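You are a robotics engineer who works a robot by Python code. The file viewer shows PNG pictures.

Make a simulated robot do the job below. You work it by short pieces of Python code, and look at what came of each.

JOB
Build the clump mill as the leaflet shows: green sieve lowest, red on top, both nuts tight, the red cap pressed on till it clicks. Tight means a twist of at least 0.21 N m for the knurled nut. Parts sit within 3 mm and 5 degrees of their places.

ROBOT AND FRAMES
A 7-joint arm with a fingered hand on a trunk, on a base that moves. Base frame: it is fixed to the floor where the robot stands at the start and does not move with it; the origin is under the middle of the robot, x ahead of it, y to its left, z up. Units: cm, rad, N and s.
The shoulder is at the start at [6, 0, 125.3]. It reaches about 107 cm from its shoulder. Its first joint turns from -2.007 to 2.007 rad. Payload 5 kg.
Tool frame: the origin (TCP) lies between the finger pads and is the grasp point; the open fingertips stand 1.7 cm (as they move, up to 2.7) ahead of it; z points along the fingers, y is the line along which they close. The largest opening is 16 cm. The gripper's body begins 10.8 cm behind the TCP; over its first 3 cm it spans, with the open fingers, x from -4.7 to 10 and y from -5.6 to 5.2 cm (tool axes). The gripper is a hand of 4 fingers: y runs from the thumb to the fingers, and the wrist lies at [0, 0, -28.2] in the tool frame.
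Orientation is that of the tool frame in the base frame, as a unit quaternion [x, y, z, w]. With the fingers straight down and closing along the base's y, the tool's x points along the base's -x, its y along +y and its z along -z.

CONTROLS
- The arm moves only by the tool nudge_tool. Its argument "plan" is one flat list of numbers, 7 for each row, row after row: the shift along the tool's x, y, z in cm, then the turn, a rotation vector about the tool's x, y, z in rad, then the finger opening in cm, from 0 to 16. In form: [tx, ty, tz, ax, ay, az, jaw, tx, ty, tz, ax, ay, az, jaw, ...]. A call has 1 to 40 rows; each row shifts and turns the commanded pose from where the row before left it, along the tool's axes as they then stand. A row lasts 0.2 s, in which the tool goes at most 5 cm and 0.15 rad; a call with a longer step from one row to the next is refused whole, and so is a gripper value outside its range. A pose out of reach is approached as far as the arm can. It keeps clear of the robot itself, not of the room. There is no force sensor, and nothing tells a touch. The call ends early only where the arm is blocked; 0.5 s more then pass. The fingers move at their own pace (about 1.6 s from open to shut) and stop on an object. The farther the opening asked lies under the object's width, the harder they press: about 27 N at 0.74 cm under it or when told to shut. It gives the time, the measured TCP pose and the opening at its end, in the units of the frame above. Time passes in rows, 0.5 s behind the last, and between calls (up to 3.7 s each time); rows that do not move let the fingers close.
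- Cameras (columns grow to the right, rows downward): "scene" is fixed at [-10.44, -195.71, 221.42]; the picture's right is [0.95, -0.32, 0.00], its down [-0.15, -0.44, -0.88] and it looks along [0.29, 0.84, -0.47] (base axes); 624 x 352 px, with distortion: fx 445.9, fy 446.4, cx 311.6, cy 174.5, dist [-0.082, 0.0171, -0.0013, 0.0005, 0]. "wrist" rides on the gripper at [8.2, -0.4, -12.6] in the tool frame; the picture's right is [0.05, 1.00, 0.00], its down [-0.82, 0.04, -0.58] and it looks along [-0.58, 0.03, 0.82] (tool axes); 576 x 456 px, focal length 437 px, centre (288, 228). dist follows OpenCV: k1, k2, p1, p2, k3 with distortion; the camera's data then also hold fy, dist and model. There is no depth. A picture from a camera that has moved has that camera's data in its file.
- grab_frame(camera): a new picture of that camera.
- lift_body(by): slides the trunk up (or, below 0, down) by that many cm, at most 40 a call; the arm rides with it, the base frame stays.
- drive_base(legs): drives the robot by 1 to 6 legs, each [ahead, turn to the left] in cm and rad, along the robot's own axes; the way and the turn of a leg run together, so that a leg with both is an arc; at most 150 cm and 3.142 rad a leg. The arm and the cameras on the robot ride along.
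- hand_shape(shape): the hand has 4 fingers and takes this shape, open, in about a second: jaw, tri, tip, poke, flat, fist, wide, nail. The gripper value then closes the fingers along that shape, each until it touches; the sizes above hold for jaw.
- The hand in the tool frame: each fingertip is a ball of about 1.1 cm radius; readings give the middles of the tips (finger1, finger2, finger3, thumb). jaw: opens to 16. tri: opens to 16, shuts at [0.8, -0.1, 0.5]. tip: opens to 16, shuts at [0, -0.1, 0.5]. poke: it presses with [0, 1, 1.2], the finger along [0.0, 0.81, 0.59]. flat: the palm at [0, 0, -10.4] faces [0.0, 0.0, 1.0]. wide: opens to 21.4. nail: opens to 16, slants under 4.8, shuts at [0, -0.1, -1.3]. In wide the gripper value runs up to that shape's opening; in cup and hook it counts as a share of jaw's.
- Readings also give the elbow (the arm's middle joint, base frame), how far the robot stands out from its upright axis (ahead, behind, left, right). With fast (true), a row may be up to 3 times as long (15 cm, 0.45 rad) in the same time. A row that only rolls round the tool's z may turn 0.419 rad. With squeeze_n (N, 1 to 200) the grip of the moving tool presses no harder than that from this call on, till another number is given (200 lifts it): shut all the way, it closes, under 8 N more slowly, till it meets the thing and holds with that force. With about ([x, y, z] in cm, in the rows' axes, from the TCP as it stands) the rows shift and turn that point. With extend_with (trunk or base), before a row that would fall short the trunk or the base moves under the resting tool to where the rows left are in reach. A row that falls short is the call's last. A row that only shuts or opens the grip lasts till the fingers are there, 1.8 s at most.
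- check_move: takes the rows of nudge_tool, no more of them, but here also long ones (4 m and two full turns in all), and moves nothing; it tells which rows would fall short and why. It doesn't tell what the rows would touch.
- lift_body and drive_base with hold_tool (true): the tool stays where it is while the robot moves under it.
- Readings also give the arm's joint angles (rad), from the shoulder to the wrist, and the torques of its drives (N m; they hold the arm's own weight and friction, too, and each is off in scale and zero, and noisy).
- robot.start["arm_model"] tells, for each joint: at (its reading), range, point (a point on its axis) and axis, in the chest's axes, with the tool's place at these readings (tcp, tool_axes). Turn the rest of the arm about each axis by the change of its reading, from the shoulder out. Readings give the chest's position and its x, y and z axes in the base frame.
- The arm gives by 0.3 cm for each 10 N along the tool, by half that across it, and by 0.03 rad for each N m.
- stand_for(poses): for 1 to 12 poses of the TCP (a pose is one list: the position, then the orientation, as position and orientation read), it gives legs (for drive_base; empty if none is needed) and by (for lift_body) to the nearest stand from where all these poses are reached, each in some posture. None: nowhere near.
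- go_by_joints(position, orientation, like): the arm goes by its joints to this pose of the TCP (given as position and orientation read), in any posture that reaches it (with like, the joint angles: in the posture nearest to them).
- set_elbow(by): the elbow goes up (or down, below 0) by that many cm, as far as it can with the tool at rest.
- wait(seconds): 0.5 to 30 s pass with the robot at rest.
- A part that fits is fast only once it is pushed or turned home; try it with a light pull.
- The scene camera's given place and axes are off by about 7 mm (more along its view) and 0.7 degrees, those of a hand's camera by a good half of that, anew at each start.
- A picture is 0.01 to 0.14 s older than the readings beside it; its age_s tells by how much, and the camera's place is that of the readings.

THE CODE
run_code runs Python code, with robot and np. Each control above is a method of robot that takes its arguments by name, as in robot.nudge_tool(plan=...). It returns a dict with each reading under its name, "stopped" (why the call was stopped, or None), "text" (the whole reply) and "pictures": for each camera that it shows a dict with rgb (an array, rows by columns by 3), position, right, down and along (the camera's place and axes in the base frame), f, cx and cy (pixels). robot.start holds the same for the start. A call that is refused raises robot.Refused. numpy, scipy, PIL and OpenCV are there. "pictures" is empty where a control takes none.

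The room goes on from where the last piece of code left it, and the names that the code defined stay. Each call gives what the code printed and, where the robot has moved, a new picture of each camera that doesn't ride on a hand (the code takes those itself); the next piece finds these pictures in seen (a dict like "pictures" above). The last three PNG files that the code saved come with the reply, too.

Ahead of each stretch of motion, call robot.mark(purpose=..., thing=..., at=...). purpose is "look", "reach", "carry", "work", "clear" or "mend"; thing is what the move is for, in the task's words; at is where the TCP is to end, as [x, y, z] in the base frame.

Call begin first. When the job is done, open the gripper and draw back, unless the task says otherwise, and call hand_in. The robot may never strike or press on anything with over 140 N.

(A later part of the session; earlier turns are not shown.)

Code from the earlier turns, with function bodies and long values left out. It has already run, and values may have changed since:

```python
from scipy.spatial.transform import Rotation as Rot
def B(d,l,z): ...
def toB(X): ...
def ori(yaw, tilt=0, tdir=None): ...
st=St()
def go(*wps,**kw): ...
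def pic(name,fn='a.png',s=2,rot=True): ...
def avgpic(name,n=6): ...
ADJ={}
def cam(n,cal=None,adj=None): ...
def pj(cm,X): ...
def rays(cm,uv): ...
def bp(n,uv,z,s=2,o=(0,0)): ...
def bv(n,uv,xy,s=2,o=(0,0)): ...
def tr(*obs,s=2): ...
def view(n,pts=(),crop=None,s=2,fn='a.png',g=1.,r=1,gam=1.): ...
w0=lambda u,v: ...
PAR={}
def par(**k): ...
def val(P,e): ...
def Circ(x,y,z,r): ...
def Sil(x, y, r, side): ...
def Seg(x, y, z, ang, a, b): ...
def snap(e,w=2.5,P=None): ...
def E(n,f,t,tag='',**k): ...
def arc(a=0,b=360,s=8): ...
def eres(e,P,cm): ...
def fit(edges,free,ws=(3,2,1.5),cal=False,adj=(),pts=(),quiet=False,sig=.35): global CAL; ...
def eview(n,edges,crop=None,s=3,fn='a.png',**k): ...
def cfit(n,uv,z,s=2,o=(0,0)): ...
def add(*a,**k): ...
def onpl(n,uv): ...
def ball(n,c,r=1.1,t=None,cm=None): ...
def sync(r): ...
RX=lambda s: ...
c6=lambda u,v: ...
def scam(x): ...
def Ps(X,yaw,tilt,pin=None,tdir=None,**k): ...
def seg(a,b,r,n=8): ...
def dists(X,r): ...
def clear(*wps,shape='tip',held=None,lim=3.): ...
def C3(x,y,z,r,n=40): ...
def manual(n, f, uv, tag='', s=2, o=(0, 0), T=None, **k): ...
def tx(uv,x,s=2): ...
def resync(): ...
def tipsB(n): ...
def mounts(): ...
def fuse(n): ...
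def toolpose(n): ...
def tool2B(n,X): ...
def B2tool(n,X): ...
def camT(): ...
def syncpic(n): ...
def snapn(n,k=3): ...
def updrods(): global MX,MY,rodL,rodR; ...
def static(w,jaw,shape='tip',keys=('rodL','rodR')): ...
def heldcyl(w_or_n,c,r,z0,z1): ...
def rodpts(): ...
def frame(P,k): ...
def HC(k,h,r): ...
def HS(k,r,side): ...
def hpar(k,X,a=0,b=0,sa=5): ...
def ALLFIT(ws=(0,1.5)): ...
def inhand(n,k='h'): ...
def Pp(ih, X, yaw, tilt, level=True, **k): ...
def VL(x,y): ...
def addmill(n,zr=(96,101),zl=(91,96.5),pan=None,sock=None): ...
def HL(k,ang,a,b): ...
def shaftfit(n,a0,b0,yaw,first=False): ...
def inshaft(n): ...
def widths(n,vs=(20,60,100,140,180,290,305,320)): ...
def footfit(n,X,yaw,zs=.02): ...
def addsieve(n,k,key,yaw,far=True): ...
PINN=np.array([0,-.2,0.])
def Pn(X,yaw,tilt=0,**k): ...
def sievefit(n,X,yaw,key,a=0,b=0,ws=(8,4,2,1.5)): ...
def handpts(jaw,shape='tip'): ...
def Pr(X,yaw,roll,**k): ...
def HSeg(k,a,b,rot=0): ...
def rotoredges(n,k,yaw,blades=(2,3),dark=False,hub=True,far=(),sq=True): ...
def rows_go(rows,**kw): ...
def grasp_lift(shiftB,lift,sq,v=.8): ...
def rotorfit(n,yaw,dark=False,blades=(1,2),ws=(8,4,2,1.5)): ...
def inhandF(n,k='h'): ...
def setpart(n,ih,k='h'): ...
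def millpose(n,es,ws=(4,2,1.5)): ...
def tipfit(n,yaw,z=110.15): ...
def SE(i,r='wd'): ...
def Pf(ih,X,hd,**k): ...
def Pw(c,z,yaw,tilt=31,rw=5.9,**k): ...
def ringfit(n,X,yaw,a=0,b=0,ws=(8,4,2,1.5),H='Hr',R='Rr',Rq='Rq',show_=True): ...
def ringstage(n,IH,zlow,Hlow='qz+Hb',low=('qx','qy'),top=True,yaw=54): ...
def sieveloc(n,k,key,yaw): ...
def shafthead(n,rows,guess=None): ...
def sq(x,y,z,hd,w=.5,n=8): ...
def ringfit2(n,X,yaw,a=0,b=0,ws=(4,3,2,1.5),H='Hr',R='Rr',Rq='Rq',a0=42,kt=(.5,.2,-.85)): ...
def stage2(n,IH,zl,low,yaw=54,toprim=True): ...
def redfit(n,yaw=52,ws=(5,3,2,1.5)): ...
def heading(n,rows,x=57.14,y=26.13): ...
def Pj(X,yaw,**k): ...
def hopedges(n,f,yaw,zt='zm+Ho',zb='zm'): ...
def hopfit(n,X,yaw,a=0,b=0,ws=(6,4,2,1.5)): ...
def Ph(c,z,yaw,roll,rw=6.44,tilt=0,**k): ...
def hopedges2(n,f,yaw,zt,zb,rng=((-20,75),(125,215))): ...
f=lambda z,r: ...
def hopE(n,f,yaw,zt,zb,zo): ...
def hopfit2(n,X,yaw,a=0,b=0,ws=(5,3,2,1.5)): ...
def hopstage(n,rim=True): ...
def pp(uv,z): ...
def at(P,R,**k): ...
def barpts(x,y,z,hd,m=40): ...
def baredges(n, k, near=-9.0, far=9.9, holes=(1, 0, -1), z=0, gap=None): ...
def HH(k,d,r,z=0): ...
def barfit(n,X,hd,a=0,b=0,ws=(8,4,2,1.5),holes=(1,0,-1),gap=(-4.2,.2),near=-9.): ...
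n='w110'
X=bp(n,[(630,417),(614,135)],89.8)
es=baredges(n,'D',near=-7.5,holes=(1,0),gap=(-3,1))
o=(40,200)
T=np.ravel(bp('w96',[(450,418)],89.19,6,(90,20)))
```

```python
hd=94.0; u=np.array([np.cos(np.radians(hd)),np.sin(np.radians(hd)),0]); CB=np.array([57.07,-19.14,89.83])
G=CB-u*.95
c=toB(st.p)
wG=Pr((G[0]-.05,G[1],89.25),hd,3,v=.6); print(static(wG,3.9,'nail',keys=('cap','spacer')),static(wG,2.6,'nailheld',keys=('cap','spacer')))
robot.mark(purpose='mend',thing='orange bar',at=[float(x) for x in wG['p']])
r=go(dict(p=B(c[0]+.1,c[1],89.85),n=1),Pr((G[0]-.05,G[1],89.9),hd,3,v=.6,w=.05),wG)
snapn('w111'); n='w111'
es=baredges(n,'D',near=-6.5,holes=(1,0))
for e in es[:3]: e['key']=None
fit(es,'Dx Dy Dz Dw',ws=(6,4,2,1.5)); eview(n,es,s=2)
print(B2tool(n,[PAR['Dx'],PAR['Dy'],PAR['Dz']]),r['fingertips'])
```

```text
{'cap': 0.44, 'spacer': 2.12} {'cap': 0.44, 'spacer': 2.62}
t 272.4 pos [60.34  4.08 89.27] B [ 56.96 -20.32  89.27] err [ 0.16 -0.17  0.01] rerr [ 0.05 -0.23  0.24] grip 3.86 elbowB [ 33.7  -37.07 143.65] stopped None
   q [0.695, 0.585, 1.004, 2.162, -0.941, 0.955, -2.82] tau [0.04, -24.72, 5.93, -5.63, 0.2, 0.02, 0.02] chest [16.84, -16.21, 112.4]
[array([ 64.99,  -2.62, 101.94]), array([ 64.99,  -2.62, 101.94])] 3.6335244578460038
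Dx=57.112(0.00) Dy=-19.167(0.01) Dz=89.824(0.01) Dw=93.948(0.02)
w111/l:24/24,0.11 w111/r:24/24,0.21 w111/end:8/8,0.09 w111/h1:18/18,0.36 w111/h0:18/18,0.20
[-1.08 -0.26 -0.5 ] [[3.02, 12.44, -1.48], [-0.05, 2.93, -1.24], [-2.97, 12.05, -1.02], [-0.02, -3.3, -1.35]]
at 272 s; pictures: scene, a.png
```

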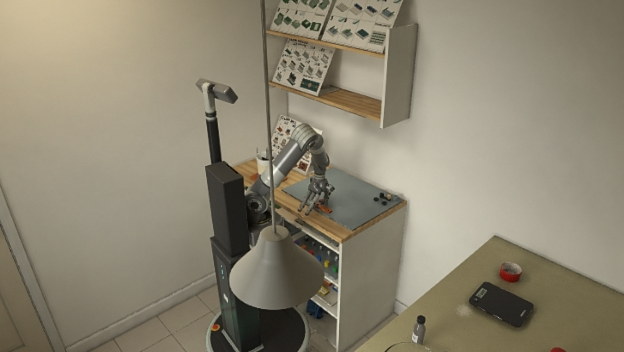

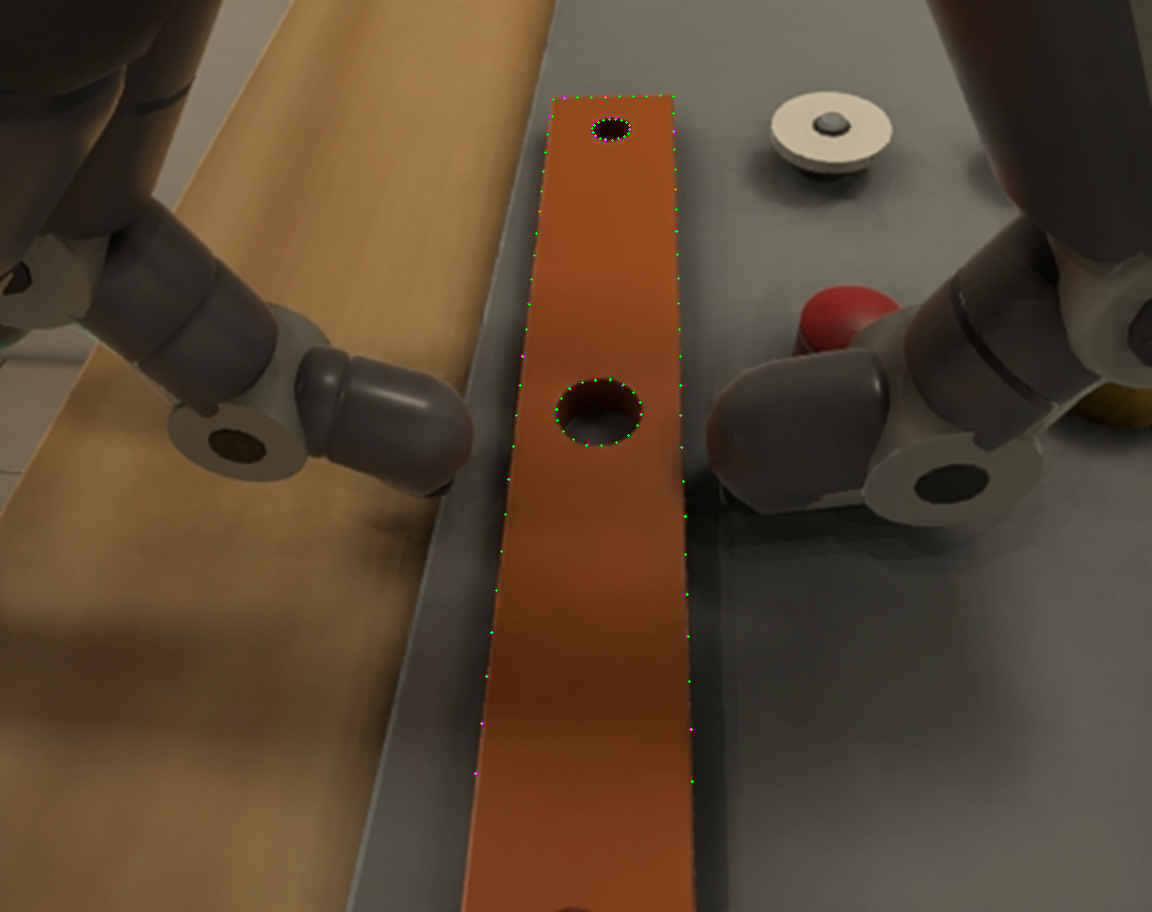

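```python
r=rows_go([[0,0,0,0,0,0,0]],squeeze_n=6); print(r['fingertips'])
z0=toB(st.p+st.R.apply(PINN))[2]
def slide(C,hd,dz=0,**k):
    u=np.array([np.cos(np.radians(hd)),np.sin(np.radians(hd))]); g=np.array(C)-u*1.08; return Pr((g[0],g[1],z0+dz),hd,3,**k)
wps=[slide((57.0,-24),89,.05,v=1.6),slide((55.3,-28.8),58,.05,v=1.6,w=.11),slide((51.5,-30),13,-.2,v=1.6,w=.11)]
HP=np.c_[B2tool('w111',barpts(PAR['Dx'],PAR['Dy'],89.5,PAR['Dw'])[:160]),np.zeros(160)]
clear(*wps,shape='nailheld',held=HP)
```

```text
t 273.9 pos [60.28  4.02 89.34] B [ 56.88 -20.35  89.34] err [ 0.1  -0.23  0.08] rerr [ 0.09 -0.39  0.24] grip 2.24 elbowB [ 33.22 -36.59 143.33] stopped None
   q [0.696, 0.583, 1.005, 2.164, -0.939, 0.955, -2.82] tau [-0.13, -23.52, 5.71, -5.9, 0.13, -0.08, 0.04] chest [16.82, -16.2, 112.41]
[[3.05, 11.54, -0.72], [0.0, 2.01, -1.25], [-2.98, 11.48, -0.74], [0.02, -2.63, -1.44]]
16 rows, reach 43.8 {'cap': (2.0, 0), 'mat': (-0.4, 15), 'held-cap': (0.1, 5), 'held-wa1': (2.1, 0), 'held-mat': (0.7, 14)} every row is in reach
at 274 s; pictures: scene
```

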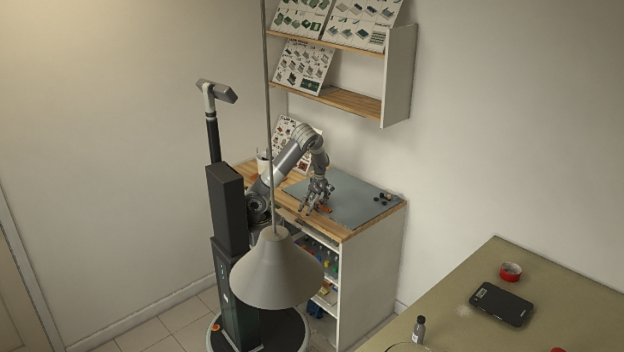

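```python
wps=[slide((57.0,-27.3),90,.05,v=1.6),slide((55.3,-30.5),58,.05,v=1.6,w=.11),slide((51.5,-31),13,-.2,v=1.6,w=.11)]
clear(*wps,shape='nailheld',held=HP)
robot.mark(purpose='mend',thing='orange bar',at=[float(x) for x in wps[-1]['p']])
r=go(*wps); print(r['fingertips'])
snapn('w112'); n='w112'
view(n,[barpts(51.5,-31,89.56,13)],s=2)
```

```text
18 rows, reach 44.0 {'cap': (2.0, 0), 'mat': (-0.4, 17), 'held-cap': (1.5, 6), 'held-wa1': (2.3, 0), 'held-mat': (0.7, 16)} every row is in reach

t 278.0 pos [58.72 -8.45 89.02] B [ 50.48 -31.16  89.02] err [ 0.12 -0.07 -0.04] rerr [ 0.31 -0.17  0.22] grip 2.08 elbowB [ 25.87 -34.35 147.79] stopped None
   q [0.909, 0.349, 0.803, 2.344, -0.536, 0.698, -1.93] tau [-0.95, -18.3, 2.62, -5.92, 0.37, -0.19, -0.07] chest [16.83, -16.21, 112.4]
[[3.08, 9.84, 0.31], [0.0, 2.01, -1.25], [-3.05, 10.1, 0.34], [0.02, -2.63, -1.44]]
[array([ 52.85, -14.38, 101.6 ]), array([ 52.85, -14.38, 101.6 ])] 2.245065789473684
at 278 s; pictures: scene, a.png
```

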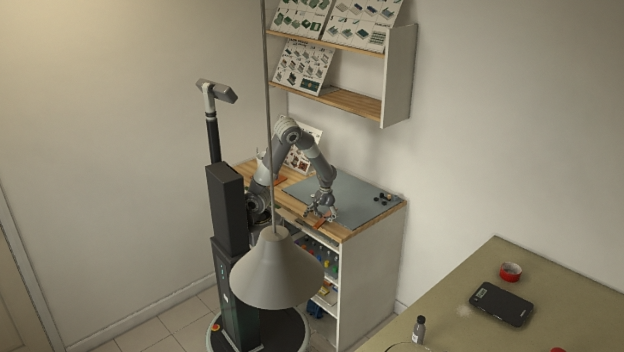

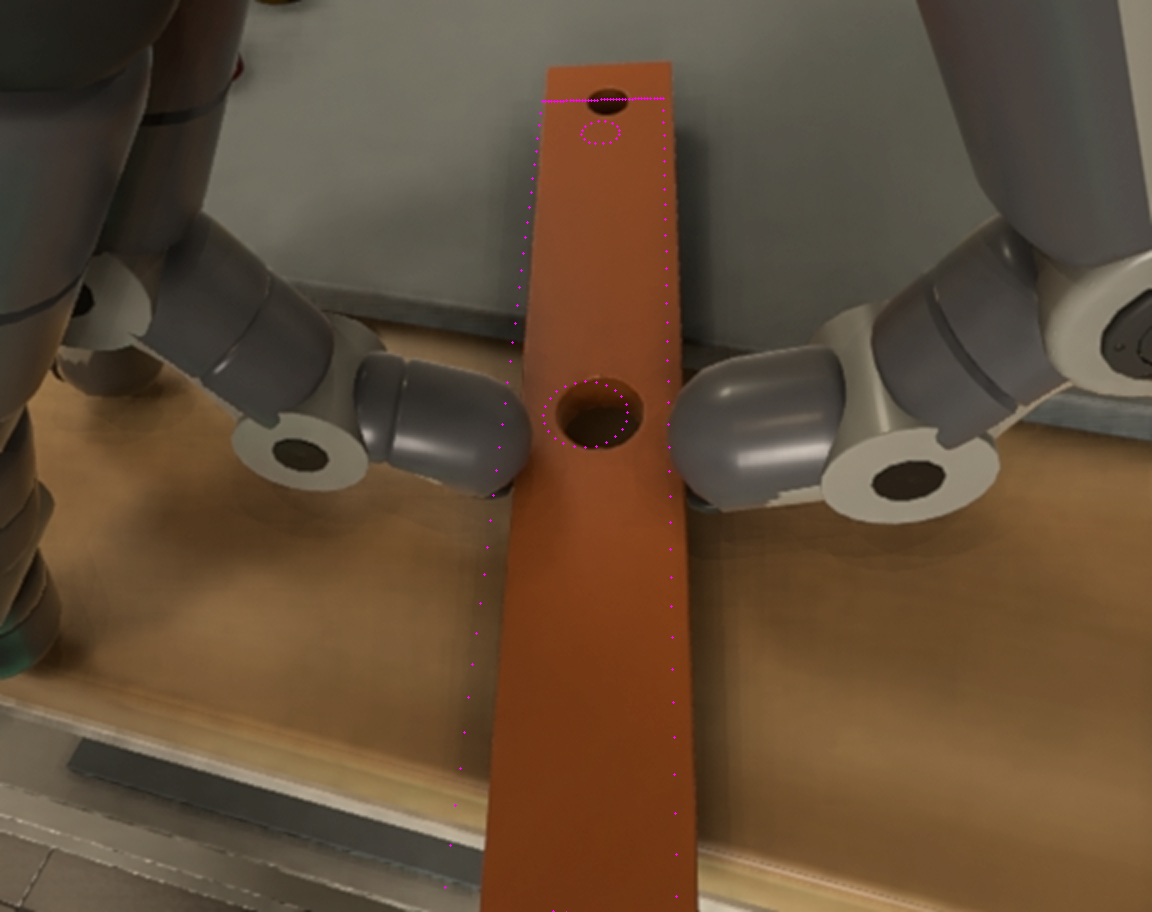

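```python
n='w112'
es=barfit(n,(51.58,-31.25,89.56),13.5,a=1.2,b=-5.4,holes=(1,0),gap=(-3,1.2),near=-7.5); eview(n,es,s=2)
print('bench edge',bp(n,[(480,800),(705,850)],88.05),'mat top edge',bp(n,[(515,315),(1100,405)],89.04))
c,R=frame(PAR,'h'); h=np.radians(PAR['hw']); ax=R@[np.cos(h),np.sin(h),0]; print(ax,[np.round(c+ax*s-R[:,2]*.8,2) for s in(3,0,-7.3,-10)])
print(inhandF(n)[0])
```

```text
hx=51.664(0.01) hy=-31.230(0.00) hz=89.457(0.01) ha=0.472(0.42) hb=-5.748(0.09) hw=13.378(0.03)
w112/l:24/24,0.13 w112/r:24/24,0.24 w112/l:24/24,0.27 w112/r:24/24,0.28 w112/end:8/8,0.05 w112/h1:18/18,0.16 w112/h0:18/18,0.42
bench edge [[ 44.9  -31.04  88.05]
 [ 45.09 -34.52  88.05]] mat top edge [[ 54.09 -28.73  89.04]
 [ 54.19 -40.    89.04]]
[0.97 0.23 0.1 ] [array([ 54.65, -30.53,  88.96]), array([ 51.74, -31.22,  88.66]), array([ 44.68, -32.91,  87.94]), array([ 42.07, -33.53,  87.67])]
[-1.14 -0.28 -0.4 ]
at 278 s; pictures: a.png
```

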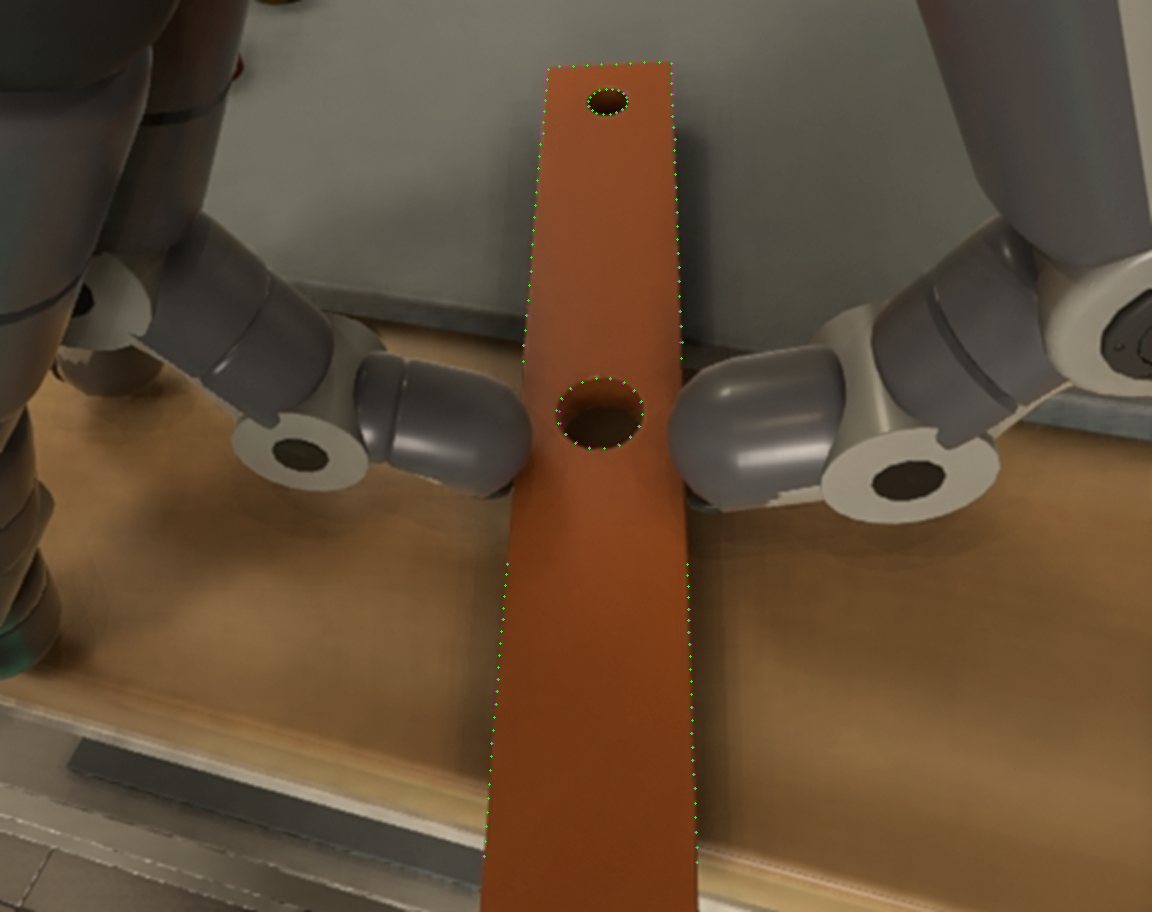

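```python
def Prt(X,yaw,roll,tilt,pin=PINN,**k):
    y=np.radians(23.5+yaw); R=Rot.from_rotvec(np.radians(roll)*np.array([np.cos(y),np.sin(y),0]))*ori(23.5+yaw,tilt)
    return dict(p=B(*X)-R.apply(pin),R=R,**k)
hd=13.4; u=np.array([np.cos(np.radians(hd)),np.sin(np.radians(hd)),0])
c=toB(st.p); pa=c-u*.55+[0,0,-.06]
CB=np.array([51.66,-31.23,89.40])-u*.55
G=CB+u*.12; G[2]=88.25
wG=Prt(G-[.05,0,0],hd-.2,3,5.7,v=.6)
r=go(dict(p=B(*pa),v=.3))
r=go(dict(jaw=3.7,n=1),dict(n=1),wG)
snapn('w113'); n='w113'
es=barfit(n,CB,13.4,a=1.2,b=-5.6,holes=(1,0),gap=(-2,2.2),near=-7.); eview(n,es,s=2)
IF=inhandF(n); print(IF[0],np.degrees(Rot.from_matrix(IF[1]).as_euler('zyx')),r['fingertips'])
```

```text
t 278.7 pos [58.36 -8.74 89.18] B [ 50.03 -31.29  89.18] err [ 0.2  -0.03  0.18] rerr [ 0.1  -0.24  0.47] grip 2.11 elbowB [ 25.42 -34.16 147.84] stopped None
   q [0.92, 0.342, 0.806, 2.356, -0.531, 0.689, -1.937] tau [-0.11, -18.78, 2.53, -4.93, 0.2, 0.08, -0.01] chest [16.82, -16.2, 112.41]
t 281.1 pos [59.49 -8.35 88.21] B [ 51.23 -31.38  88.21] err [ 0.17 -0.19 -0.05] rerr [-0.2   0.05  0.1 ] grip 3.68 elbowB [ 24.93 -34.61 147.79] stopped None
   q [0.958, 0.349, 0.817, 2.391, -0.49, 0.548, -1.923] tau [0.55, -19.69, 2.81, -5.56, 0.34, -0.21, -0.07] chest [16.84, -16.2, 112.41]
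[array([ 52.7 , -14.64,  99.88]), array([ 52.7 , -14.64,  99.88])] 3.769413224902534
hx=51.254(0.01) hy=-31.334(0.00) hz=89.371(0.01) ha=-0.229(0.38) hb=-5.787(0.08) hw=13.540(0.02)
w113/l:24/24,0.17 w113/r:24/24,0.22 w113/l:24/24,0.27 w113/r:24/24,0.24 w113/end:8/8,0.09 w113/h1:18/18,0.17 w113/h0:18/18,0.35
[-0.07  0.02 -1.17] [-179.45    0.05 -175.58] [[3.08, 12.38, -1.48], [0.0, 2.91, -1.1], [-3.04, 12.33, -1.26], [-0.04, -3.09, -1.39]]
at 281 s; pictures: scene, a.png
```

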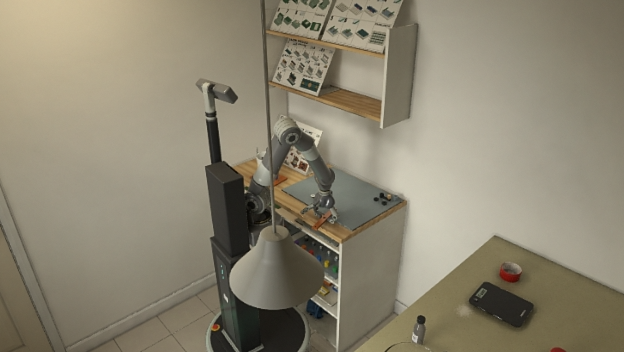

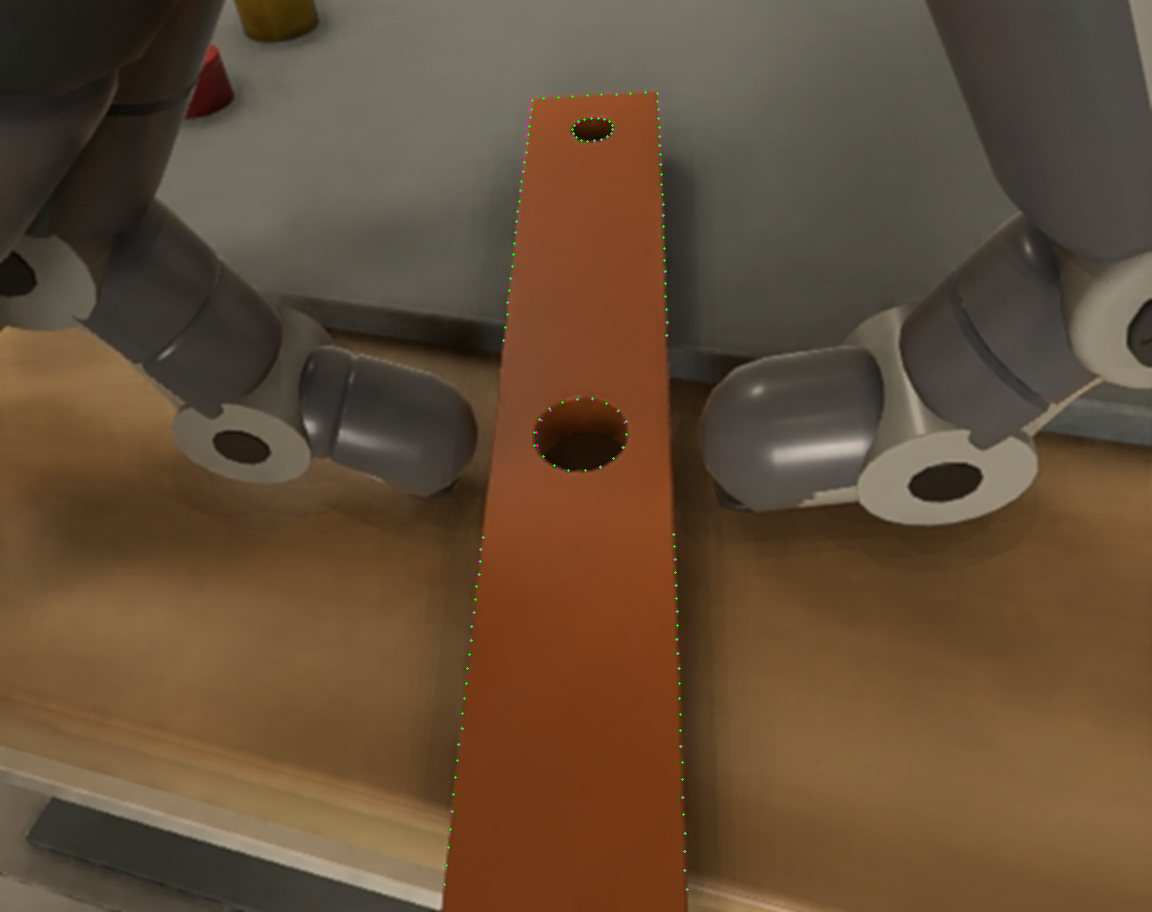

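```python
robot.mark(purpose='reach',thing='orange bar',at=[float(x) for x in st.p])
r=grasp_lift((.03,.24,-.2),2.6,12)
snapn('w114'); n='w114'
t,Rt=toolpose(n)
es=barfit(n,tool2B(n,[0,-.25,-1.35]),13.5,a=1.0,b=-5.7,holes=(1,0),gap=(-2,2.2),near=-7.); eview(n,es,s=2)
IF=inhandF(n); print(IF[0],np.degrees(Rot.from_matrix(IF[1]).as_euler('zyx')),r['fingertips'])
```

```text
t 283.4 pos [59.29 -8.03 90.7 ] B [ 51.17 -31.01  90.7 ] err [ 0.04 -0.1   0.04] rerr [-0.09  0.07  0.25] grip 2.38 elbowB [ 23.04 -33.3  148.61] stopped None
   q [1.065, 0.295, 0.93, 2.384, -0.442, 0.618, -1.993] tau [-0.9, -16.81, 2.6, -6.54, 0.13, -0.12, 0.01] chest [16.85, -16.21, 112.39]
[[3.02, 9.62, 0.38], [-0.06, 2.07, -1.24], [-2.97, 9.7, 0.41], [0.01, -2.68, -1.38]]
[array([ 52.59, -14.51, 102.39]), array([ 52.59, -14.51, 102.39])] 12.46521686159844
hx=51.158(0.01) hy=-31.314(0.00) hz=92.117(0.01) ha=-0.104(0.40) hb=-6.142(0.09) hw=13.557(0.03)
w114/l:24/24,0.15 w114/r:24/24,0.42 w114/l:24/24,0.48 w114/r:24/24,0.34 w114/end:8/8,0.13 w114/h1:18/18,0.15 w114/h0:18/18,0.57
[ 0.01 -0.21 -1.43] [-179.54    0.33 -175.52] [[3.02, 9.62, 0.38], [-0.06, 2.07, -1.24], [-2.97, 9.7, 0.41], [0.01, -2.68, -1.38]]
at 283 s; pictures: scene, a.png
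```

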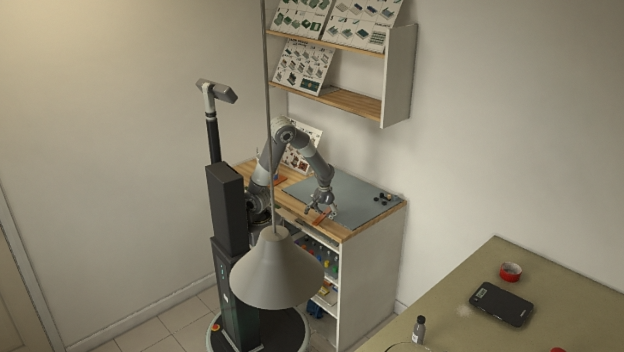

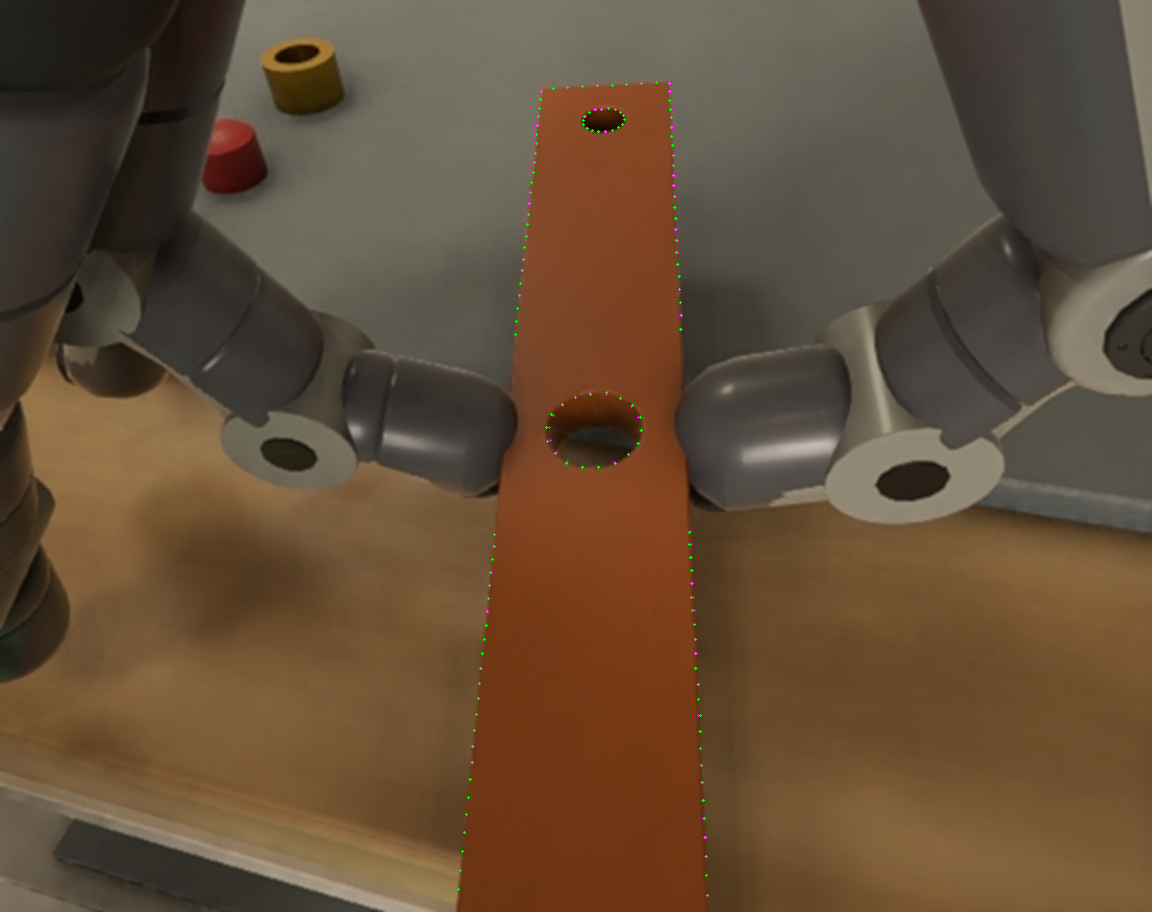

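```python
IFraw=IF
IF=(IF[0].copy(),IF[1]@Rot.from_euler('x',1.2,degrees=True).as_matrix()); print(np.degrees(Rot.from_matrix(IF[1]).as_euler('zyx')))
IF2=(IF[0].copy(),IFraw[1]@Rot.from_euler('x',-1.2,degrees=True).as_matrix()); print(np.degrees(Rot.from_matrix(IF2[1]).as_euler('zyx')))
if abs(np.degrees(Rot.from_matrix(IF2[1]).as_euler('zyx'))[2])>abs(np.degrees(Rot.from_matrix(IF[1]).as_euler('zyx'))[2]): IF=IF2
P=barpts(0,0,0,0)[:160]; P=np.r_[P,P-[0,0,.8]]; HP=np.c_[IF[0]+P@IF[1].T,np.zeros(len(P))]
HD=PAR['ma']+180; print(HD,PAR['mx'],PAR['my'],PAR['hs'])
wps=[Pf(IF,(51.5,-27,100),25,v=3,w=.1),Pf(IF,(56,-5,112.5),75,v=3.8,w=.1),Pf(IF,(57.6,23.5,112.6),HD,v=3.6,w=.1),Pf(IF,(57.2,26.3,111.6),HD,v=1.5)]
clear(*wps,shape='nailheld',held=HP)
```

```text
[-179.53    0.32 -176.72]
[-179.55    0.34 -174.32]
99.29560465409922 57.09119997467599 26.181569493624945 8.602016988783658
22 rows, reach 70.6 {'shaft': (0.9, 21), 'held-shaft': (1.1, 21)} every row is in reach
at 283 s; pictures: scene
```

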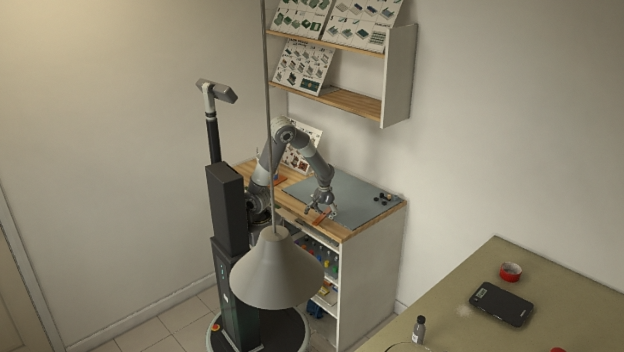

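```python
robot.mark(purpose='carry',thing='orange bar',at=[float(x) for x in Pf(IF,(57.12,26.17,105.05),HD)['p']])
r=go(*wps); print(r['fingertips'])
snapn('w115'); n='w115'
def barnow(n,ws=(6,4,2,1.5),holes=(1,0)):
    setpart(n,IF); print('kin',{k:round(PAR[k],2) for k in 'hx hy hz ha hb hw'.split()})
    return barfit(n,(PAR['hx'],PAR['hy'],PAR['hz']),PAR['hw'],a=PAR['ha'],b=PAR['hb'],holes=holes,gap=(-2,2.2),near=-7.,ws=ws)
es=barnow(n)
view(n,[np.concatenate([e['f'](PAR,e['t'],cam(n)[0]) for e in es]),rodpts(),C3('u3x','u3y','u3z+Ho','Ro2',120),C3(57.15,26.14,110.1,.36,16)],s=2)
I=inhandF(n); print(I[0],np.degrees(Rot.from_matrix(I[1]).as_euler('zyx')))
```

```text
t 288.2 pos [ 41.6   46.48 110.38] B [ 56.68  26.04 110.38] err [-0.12 -0.3   0.19] rerr [ 0.12 -0.12 -0.12] grip 2.37 elbowB [ 41.44  -9.39 137.47] stopped None
   q [-0.454, 0.799, 0.981, 1.122, -1.189, 1.874, -2.705] tau [0.06, -39.78, 7.74, -7.7, 0.44, 0.05, -0.01] chest [16.96, -16.24, 112.06]
[[3.05, 9.6, 0.4], [-0.06, 2.07, -1.24], [-3.08, 9.44, 0.5], [0.05, -2.62, -1.37]]
[array([ 46.93,  40.23, 122.9 ]), array([ 46.93,  40.23, 122.9 ])] 0.8930895670890189
kin {'hx': 56.94, 'hy': 26.08, 'hz': 111.78, 'ha': 0.16, 'hb': -0.11, 'hw': 99.29}
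hx=56.964(0.00) hy=26.055(0.01) hz=111.870(0.01) ha=0.169(0.07) hb=-1.483(0.45) hw=99.262(0.02)
w115/l:24/24,0.23 w115/r:24/24,0.30 w115/l:24/24,0.72 w115/r:24/24,0.53 w115/end:8/8,0.22 w115/h1:18/18,0.36 w115/h0:10/18,0.34
[ 0.05 -0.23 -1.52] [-179.56    0.12 -175.37]
at 288 s; pictures: scene, a.png
```

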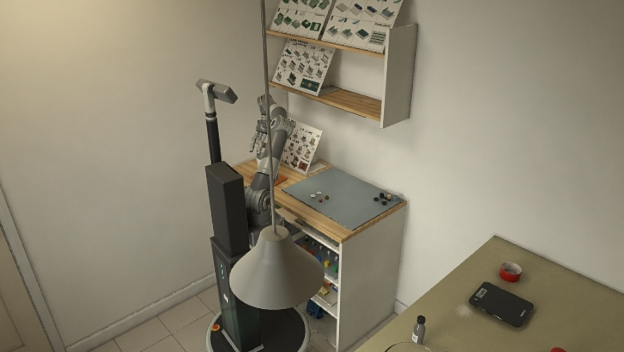

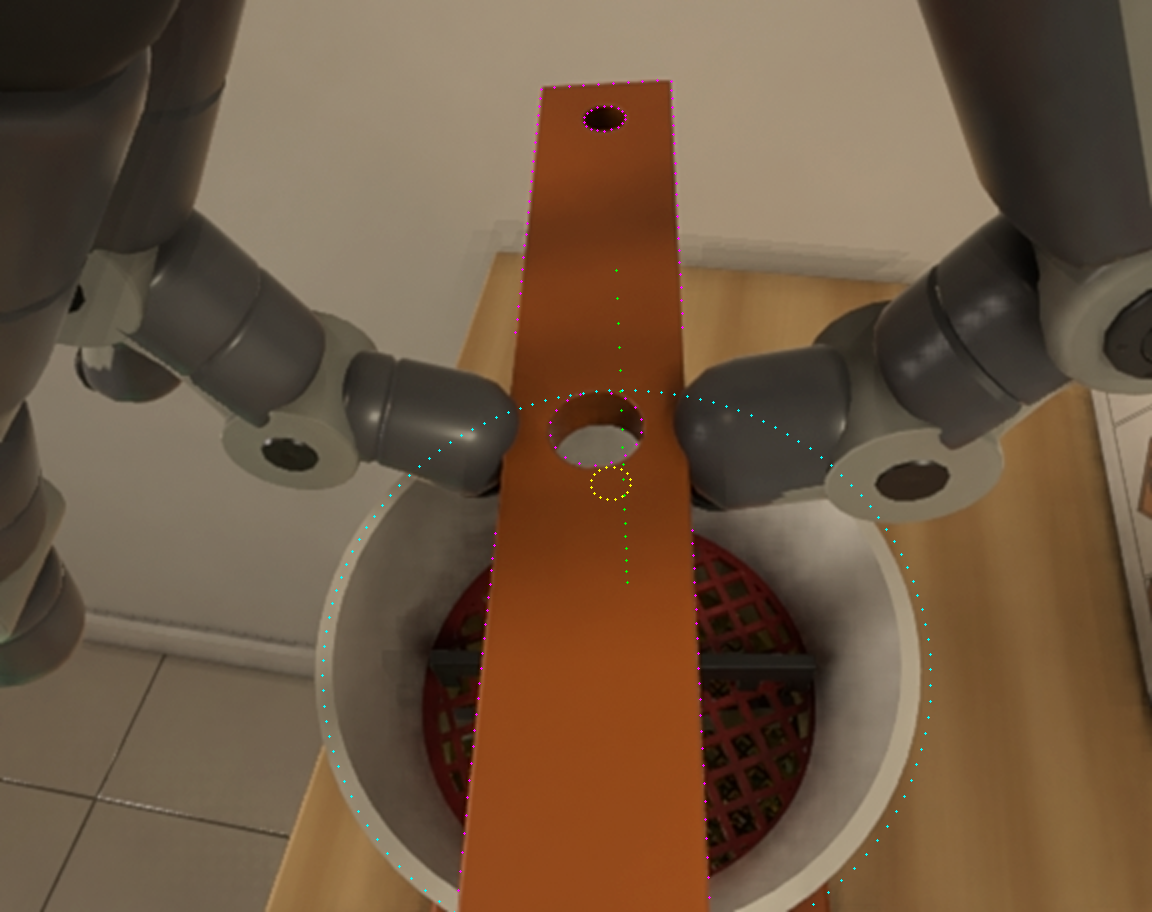

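```python
def edgeline(n,L0,L1,w=(8,3,1.5)):
    par(bex=(44.0,2),bea=(90,3))
    e=E(n,Seg('bex',26,87.9,'bea',(L0-26,0),(L1-26,0)),np.linspace(0,1,30),'be',key=None)
    return e
res={}
for n in('w115','w106','w103','w76','w64','w51','w4','w3','w80','w57'):
    Ls=np.arange(5,60,1.); P=np.c_[Ls*0+44.1,Ls,Ls*0+87.9]; u=pj(cam(n),P); ok=(u[:,0]>5)&(u[:,0]<570)&(u[:,1]>5)&(u[:,1]<450)
    print(n,Ls[ok][[0,-1]] if ok.any() else None,np.round(u[ok][[0,-1]]).tolist() if ok.any() else '')
view('w115',[np.c_[Ls*0+44.1,Ls,Ls*0+87.9]],s=1,fn='a.png'); view('w76',[np.c_[Ls*0+44.1,Ls,Ls*0+87.9]],s=1,fn='b.png'); view('w64',[np.c_[Ls*0+44.1,Ls,Ls*0+87.9]],s=1,fn='c.png')
```

```text
w115 [20. 59.] [[128.0, 450.0], [253.0, 108.0]]
w106 [30. 56.] [[100.0, 449.0], [5.0, 175.0]]
w103 [30. 56.] [[117.0, 434.0], [7.0, 137.0]]
w76 [48. 59.] [[88.0, 445.0], [66.0, 367.0]]
w64 [30. 59.] [[137.0, 441.0], [59.0, 195.0]]
w51 [29. 59.] [[179.0, 443.0], [59.0, 254.0]]
w4 [29. 39.] [[112.0, 448.0], [9.0, 404.0]]
w3 None 
w80 [32. 58.] [[102.0, 439.0], [7.0, 214.0]]
w57 [31. 53.] [[92.0, 449.0], [6.0, 238.0]]
at 288 s; pictures: a.png, b.png, c.png
```

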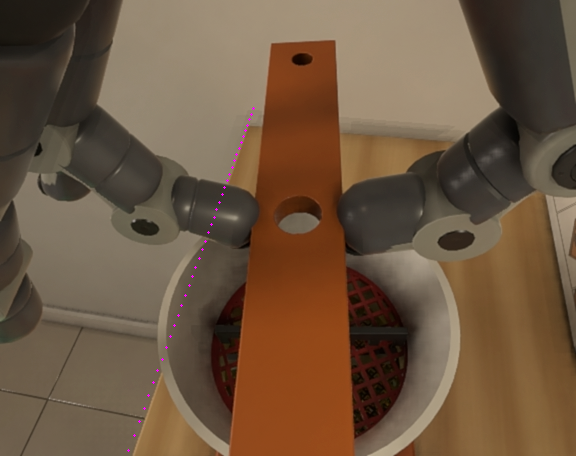

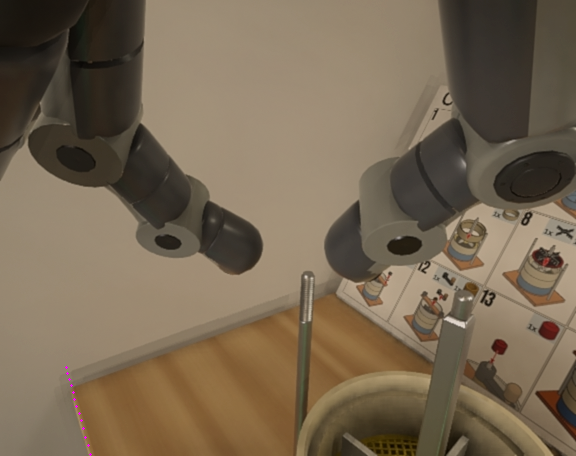

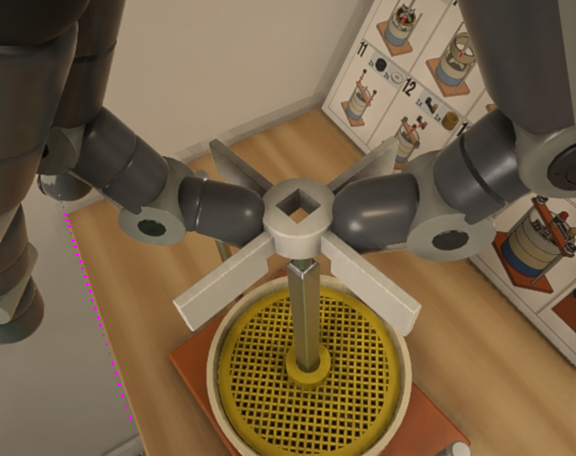

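```python
KWD=(.7,0,-.7)
def bE(n,rngs): return [E(n,Seg('bex',26,87.9,'bea',(a-26,0),(b-26,0)),np.linspace(0,1,20),'be',key=k) for a,b in rngs for k in[(-.7,0,.7)]]
for n,rg in(('w64',[(31,53)]),('w51',[(30,53)]),('w80',[(33,52)]),('w57',[(32,48)]),('w103',[(31,40)]),('w106',[(31,44)]),('w115',[(20.5,24.5),(43,53)])):
    par(bex=(44.2,2),bea=(90,3)); es=bE(n,rg)
    for e in es: e['key']=(-.7,0,.7)
    for e in es: snap(e,7)
    if sum(len(e['tt']) for e in es)<8:
        for e in es: e['key']=(.7,0,-.7)
    fit(es,'bex bea',ws=(7,3,1.5))
n='w115'; par(u3x=(57.17,1),u3y=(26.14,1))
hes=[E(n,Circ('u3x','u3y','u3z+Ho','Ro2'),arc(99+55,99+135,4),'L'),E(n,Circ('u3x','u3y','u3z+Ho','Ro2'),arc(99-135,99-62,4),'R'),E(n,Circ('u3x','u3y','u3z+Ho','Ro2-to'),arc(99+55,99+135,4),'Li'),E(n,Circ('u3x','u3y','u3z+Ho','Ro2-to'),arc(99-135,99-62,4),'Ri')]
PAR['u3x']=56.96; fit(hes,'u3x u3y',ws=(3,2,1.5)); U115=(PAR['u3x'],PAR['u3y']); eview(n,hes+es,s=2)
n='w106'; PAR.update(u3x=57.17,u3y=26.14)
h2=[E(n,Circ('u3x','u3y','u3z+Ho','Ro2'),arc(56+10,56+70,4),'L'),E(n,Circ('u3x','u3y','u3z+Ho','Ro2'),arc(56-130,56-40,4),'R'),E(n,Circ('u3x','u3y','u3z+Ho','Ro2-to'),arc(56+110,56+150,4),'Li')]
for sd in(1,-1): h2.append(E(n,Sil(*RX(-1),'rrod',sd),np.arange(98,104,.3),'rod'))
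fit(h2,'u3x u3y',ws=(4,2,1.5),adj=[n]); print(ADJ[n])
```

```text
bex=44.430(0.02) bea=90.548(0.06)
w64/be:20/20,0.06
bex=43.878(0.02) bea=90.837(0.06)
w51/be:20/20,0.12
bex=44.211(0.02) bea=90.557(0.08)
w80/be:15/20,0.05
bex=44.352(0.02) bea=90.551(0.08)
w57/be:17/20,0.02
bex=44.337(0.02) bea=90.471(0.10)
w103/be:20/20,0.10
bex=44.183(0.02) bea=90.230(0.09)
w106/be:20/20,0.11
bex=44.412(0.01) bea=90.401(0.03)
w115/be:20/20,0.19 w115/be:13/20,0.04
u3x=56.957(0.00) u3y=26.155(0.00)
w115/L:20/21,0.25 w115/R:18/19,0.28 w115/Li:21/21,0.17 w115/Ri:18/19,0.06
u3x=57.123(0.05) u3y=26.130(0.03)
w106/L:14/16,0.07 w106/R:21/23,0.18 w106/Li:9/11,0.16 w106/rod:20/20,0.15 w106/rod:19/20,0.19
[-0.   -0.03 -0.08  0.    0.   -0.  ]
at 288 s; pictures: a.png
```

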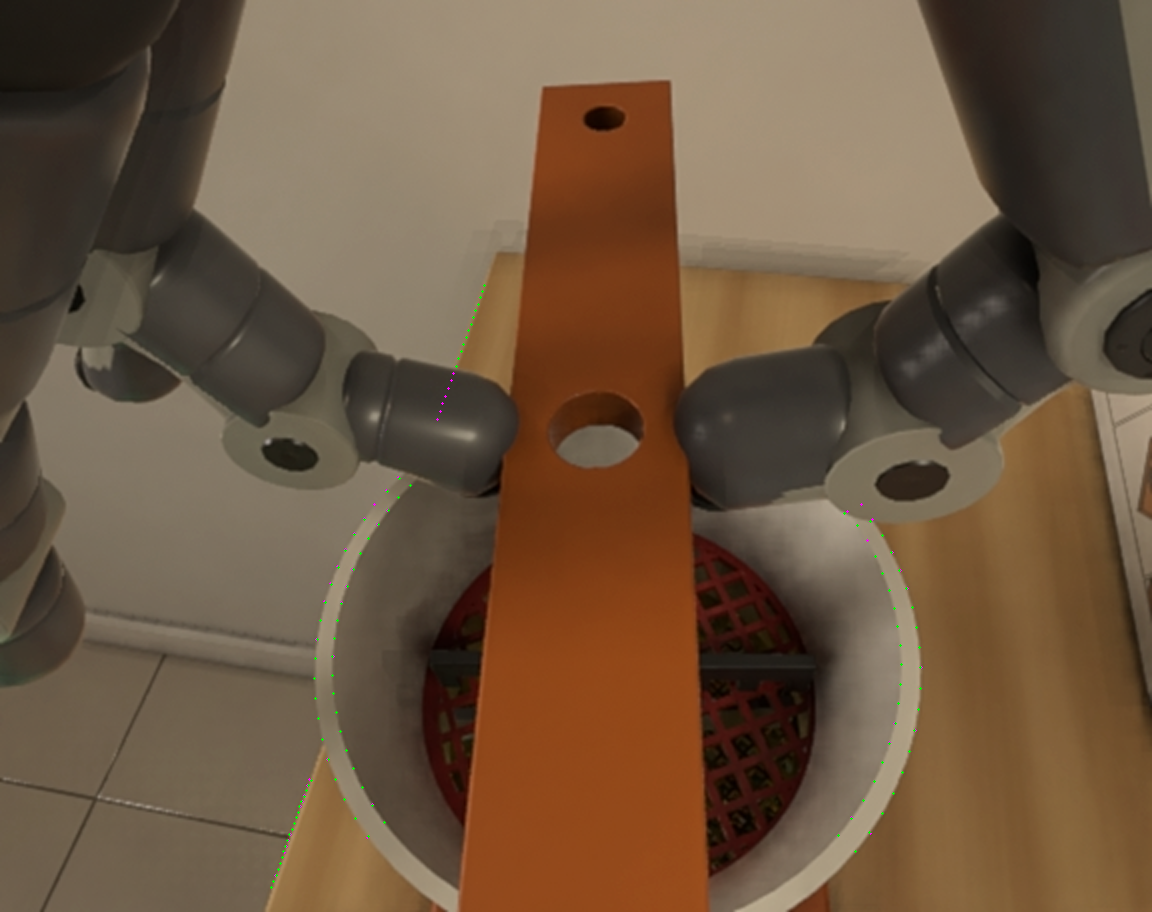

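```python
PAR.update(u3x=57.13,u3y=26.14)
r=go(dict(p=st.p+B(0,.08,-1.85),v=.45))
snapn('w116'); n='w116'
es=barnow(n,holes=(1,),ws=(3,2,1.5))
def hopnow(n):
    sv=(PAR['u3x'],PAR['u3y']); par(u3x=(PAR['hx'],1),u3y=(PAR['hy'],1))
    hes=[E(n,Circ('u3x','u3y','u3z+Ho',r),arc(*rg,4),'L') for r in('Ro2','Ro2-to') for rg in((99+72,99+130),(99-130,99-78))]
    fit(hes,'u3x u3y',ws=(4,2,1.5)); PAR.update(u3x=sv[0],u3y=sv[1]); return hes
hopnow(n)
view(n,[np.concatenate([e['f'](PAR,e['t'],cam(n)[0]) for e in es]),C3('hx','hy',110.1,.36,16),C3('hx','hy','hz','rac',24)],crop=(240,170,360,270),s=8,gam=.8)
```

```text
t 289.5 pos [ 41.52  46.7  108.37] B [ 56.7   26.27 108.37] err [-0.17 -0.15  0.03] rerr [ 0.17 -0.02 -0.12] grip 2.37 elbowB [ 41.67  -9.48 137.28] stopped None
   q [-0.443, 0.815, 0.984, 1.157, -1.178, 1.822, -2.667] tau [0.17, -40.67, 8.37, -7.5, 0.29, 0.03, 0.02] chest [16.95, -16.21, 112.06]
[array([ 46.94,  40.37, 120.93]), array([ 46.94,  40.37, 120.93])] 9.658284346572449
kin {'hx': 56.97, 'hy': 26.27, 'hz': 109.8, 'ha': 0.24, 'hb': -0.05, 'hw': 99.27}
hx=56.946(0.01) hy=26.565(0.04) hz=109.831(0.01) ha=-0.568(0.13) hb=-1.539(0.56) hw=99.295(0.02)
w116/l:24/24,0.13 w116/r:24/24,0.18 w116/l:24/24,0.16 w116/r:24/24,0.12 w116/end:8/8,0.64 w116/h1:18/18,0.22
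u3x=56.911(0.00) u3y=26.241(0.01)
w116/L:15/15,0.64 w116/L:14/14,0.70 w116/L:15/15,0.37 w116/L:14/14,0.31
at 290 s; pictures: scene, a.png
```

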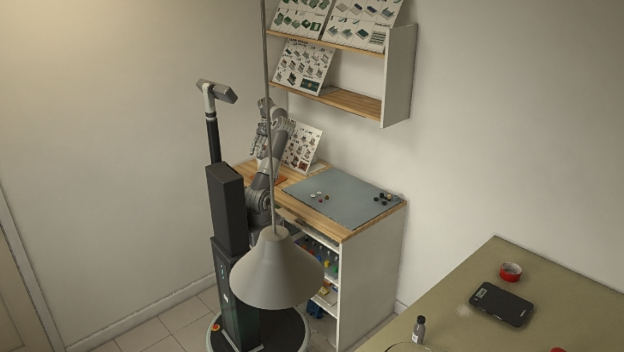

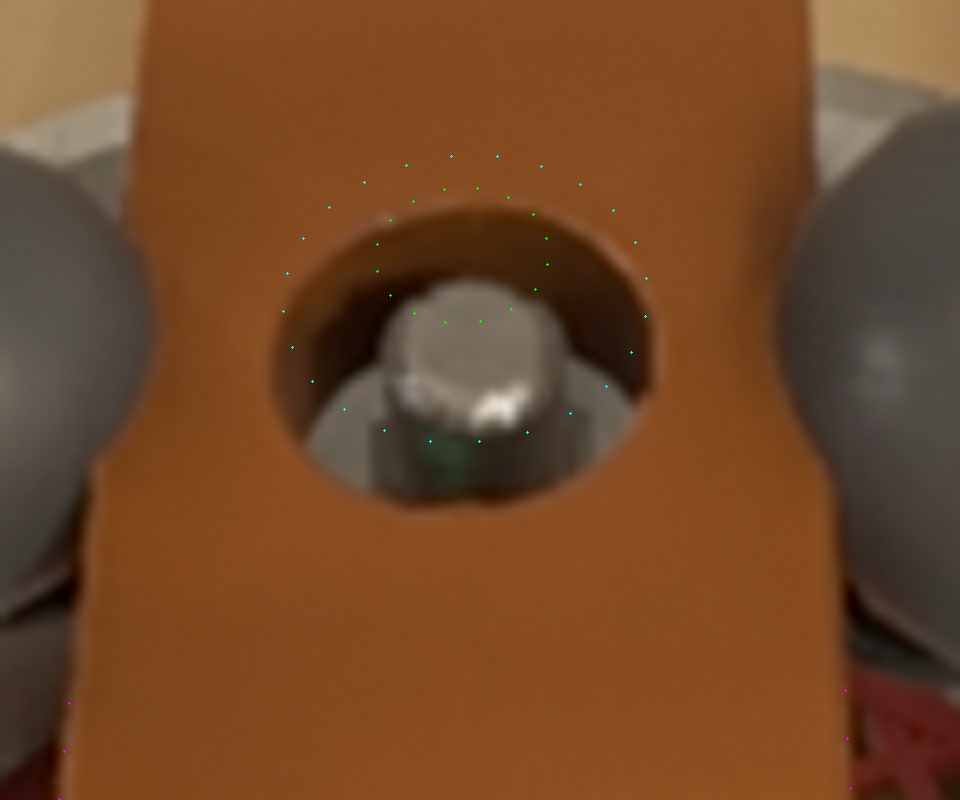

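```python
def hopnow(n,X):
    sv={k:PAR[k] for k in('u3x','u3y','u3z')}; par(u3x=(X[0],1),u3y=(X[1],1),u3z=(100.15,.3))
    hes=[E(n,Circ('u3x','u3y','u3z+Ho',r),arc(*rg,4),'L') for r in('Ro2','Ro2-to') for rg in((99+72,99+135),(99-135,99-78))]
    hes+=[E(n,Circ('u3x','u3y','u3z','Roi'),arc(*rg,5),'b',wt=.5) for rg in((99+35,99+140),(99-140,99-35))]
    fit(hes,'u3x u3y u3z',ws=(4,2,1.5)); out=np.array([PAR[k] for k in sv]); PAR.update(sv); return out
for n in('w115','w116'):
    setpart(n,IF); X=np.array([PAR['hx'],PAR['hy'],PAR['hz']]); U=hopnow(n,X); print(n,X,U)
n='w116'
P=np.ravel(bp(n,[(473,350)],110.1+U[2]-100.15,8,(240,170))); Hh=np.ravel(bp(n,[(465,358)],X[2],8,(240,170))); print(P,Hh)
```

```text
u3x=56.955(0.00) u3y=26.152(0.00) u3z=100.119(0.01)
w115/L:16/16,0.15 w115/L:15/15,0.11 w115/L:16/16,0.10 w115/L:15/15,0.10 w115/b:13/22,0.61 w115/b:17/22,0.37
w115 [ 56.94  26.08 111.78] [ 56.96  26.15 100.12]
u3x=56.910(0.00) u3y=26.214(0.00) u3z=100.059(0.01)
w116/L:16/16,0.15 w116/L:15/15,0.12 w116/L:16/16,0.10 w116/L:15/15,0.18 w116/b:13/22,0.44 w116/b:16/22,0.39
w116 [ 56.97  26.27 109.8 ] [ 56.91  26.21 100.06]
[ 57.07  26.15 110.01] [ 57.    26.26 109.8 ]
at 290 s; pictures: none, as the robot has not moved
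```

```python
r=go(dict(p=st.p+B(-.02,-.05,-1.55),v=.35))
snapn('w117'); n='w117'
def barchk(n):
    setpart(n,IF); X=np.array([PAR['hx'],PAR['hy'],PAR['hz']]); kin={k:round(PAR[k],2) for k in 'hx hy hz ha hb hw'.split()}; print('kin',kin)
    fr=hpar('h',X,PAR['ha'],PAR['hb'],sa=8); par(hw=(PAR['hw'],3),hx=(X[0],.1),hy=(X[1],.03),hz=(X[2],.1))
    es=baredges(n,'h',near=-7,holes=(1,),gap=(-2,2.2))
    for e in es[:5]: e['key']=None
    es.append(E(n,HH('h',0,'rac'),np.r_[arc(99+60,99+240,15),arc(99-100,99-60,15)],'h0',key=None,thr=1.2))
    fit(es,fr+' hw',ws=(5,3,1.5)); U=hopnow(n,X); return es
es=barchk(n); eview(n,es,s=2)
```

```text
t 290.9 pos [ 41.52  46.67 106.98] B [ 56.69  26.24 106.98] err [-0.17 -0.13  0.19] rerr [ 0.17 -0.02 -0.12] grip 2.37 elbowB [ 42.28  -9.76 136.93] stopped None
   q [-0.435, 0.826, 0.986, 1.187, -1.169, 1.78, -2.639] tau [0.67, -40.35, 8.32, -7.51, 0.41, 0.04, -0.01] chest [16.95, -16.21, 112.06]
[array([ 47.  ,  40.23, 119.36]), array([ 47.  ,  40.23, 119.36])] 4.480886279645874
kin {'hx': 56.97, 'hy': 26.17, 'hz': 108.31, 'ha': 0.22, 'hb': -0.07, 'hw': 99.29}
hx=57.002(0.00) hy=26.109(0.01) hz=108.413(0.01) ha=0.424(0.06) hb=-1.148(0.41) hw=99.253(0.02)
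w117/l:23/24,0.18 w117/r:24/24,0.25 w117/l:24/24,0.89 w117/r:24/24,0.51 w117/end:8/8,0.17 w117/h1:18/18,0.29 w117/h0:16/16,0.48
u3x=56.929(0.00) u3y=26.129(0.00) u3z=100.114(0.01)
w117/L:14/16,0.17 w117/L:14/15,0.16 w117/L:14/16,0.19 w117/L:14/15,0.18 w117/b:15/22,0.66 w117/b:13/22,0.45
at 291 s; pictures: scene, a.png
```

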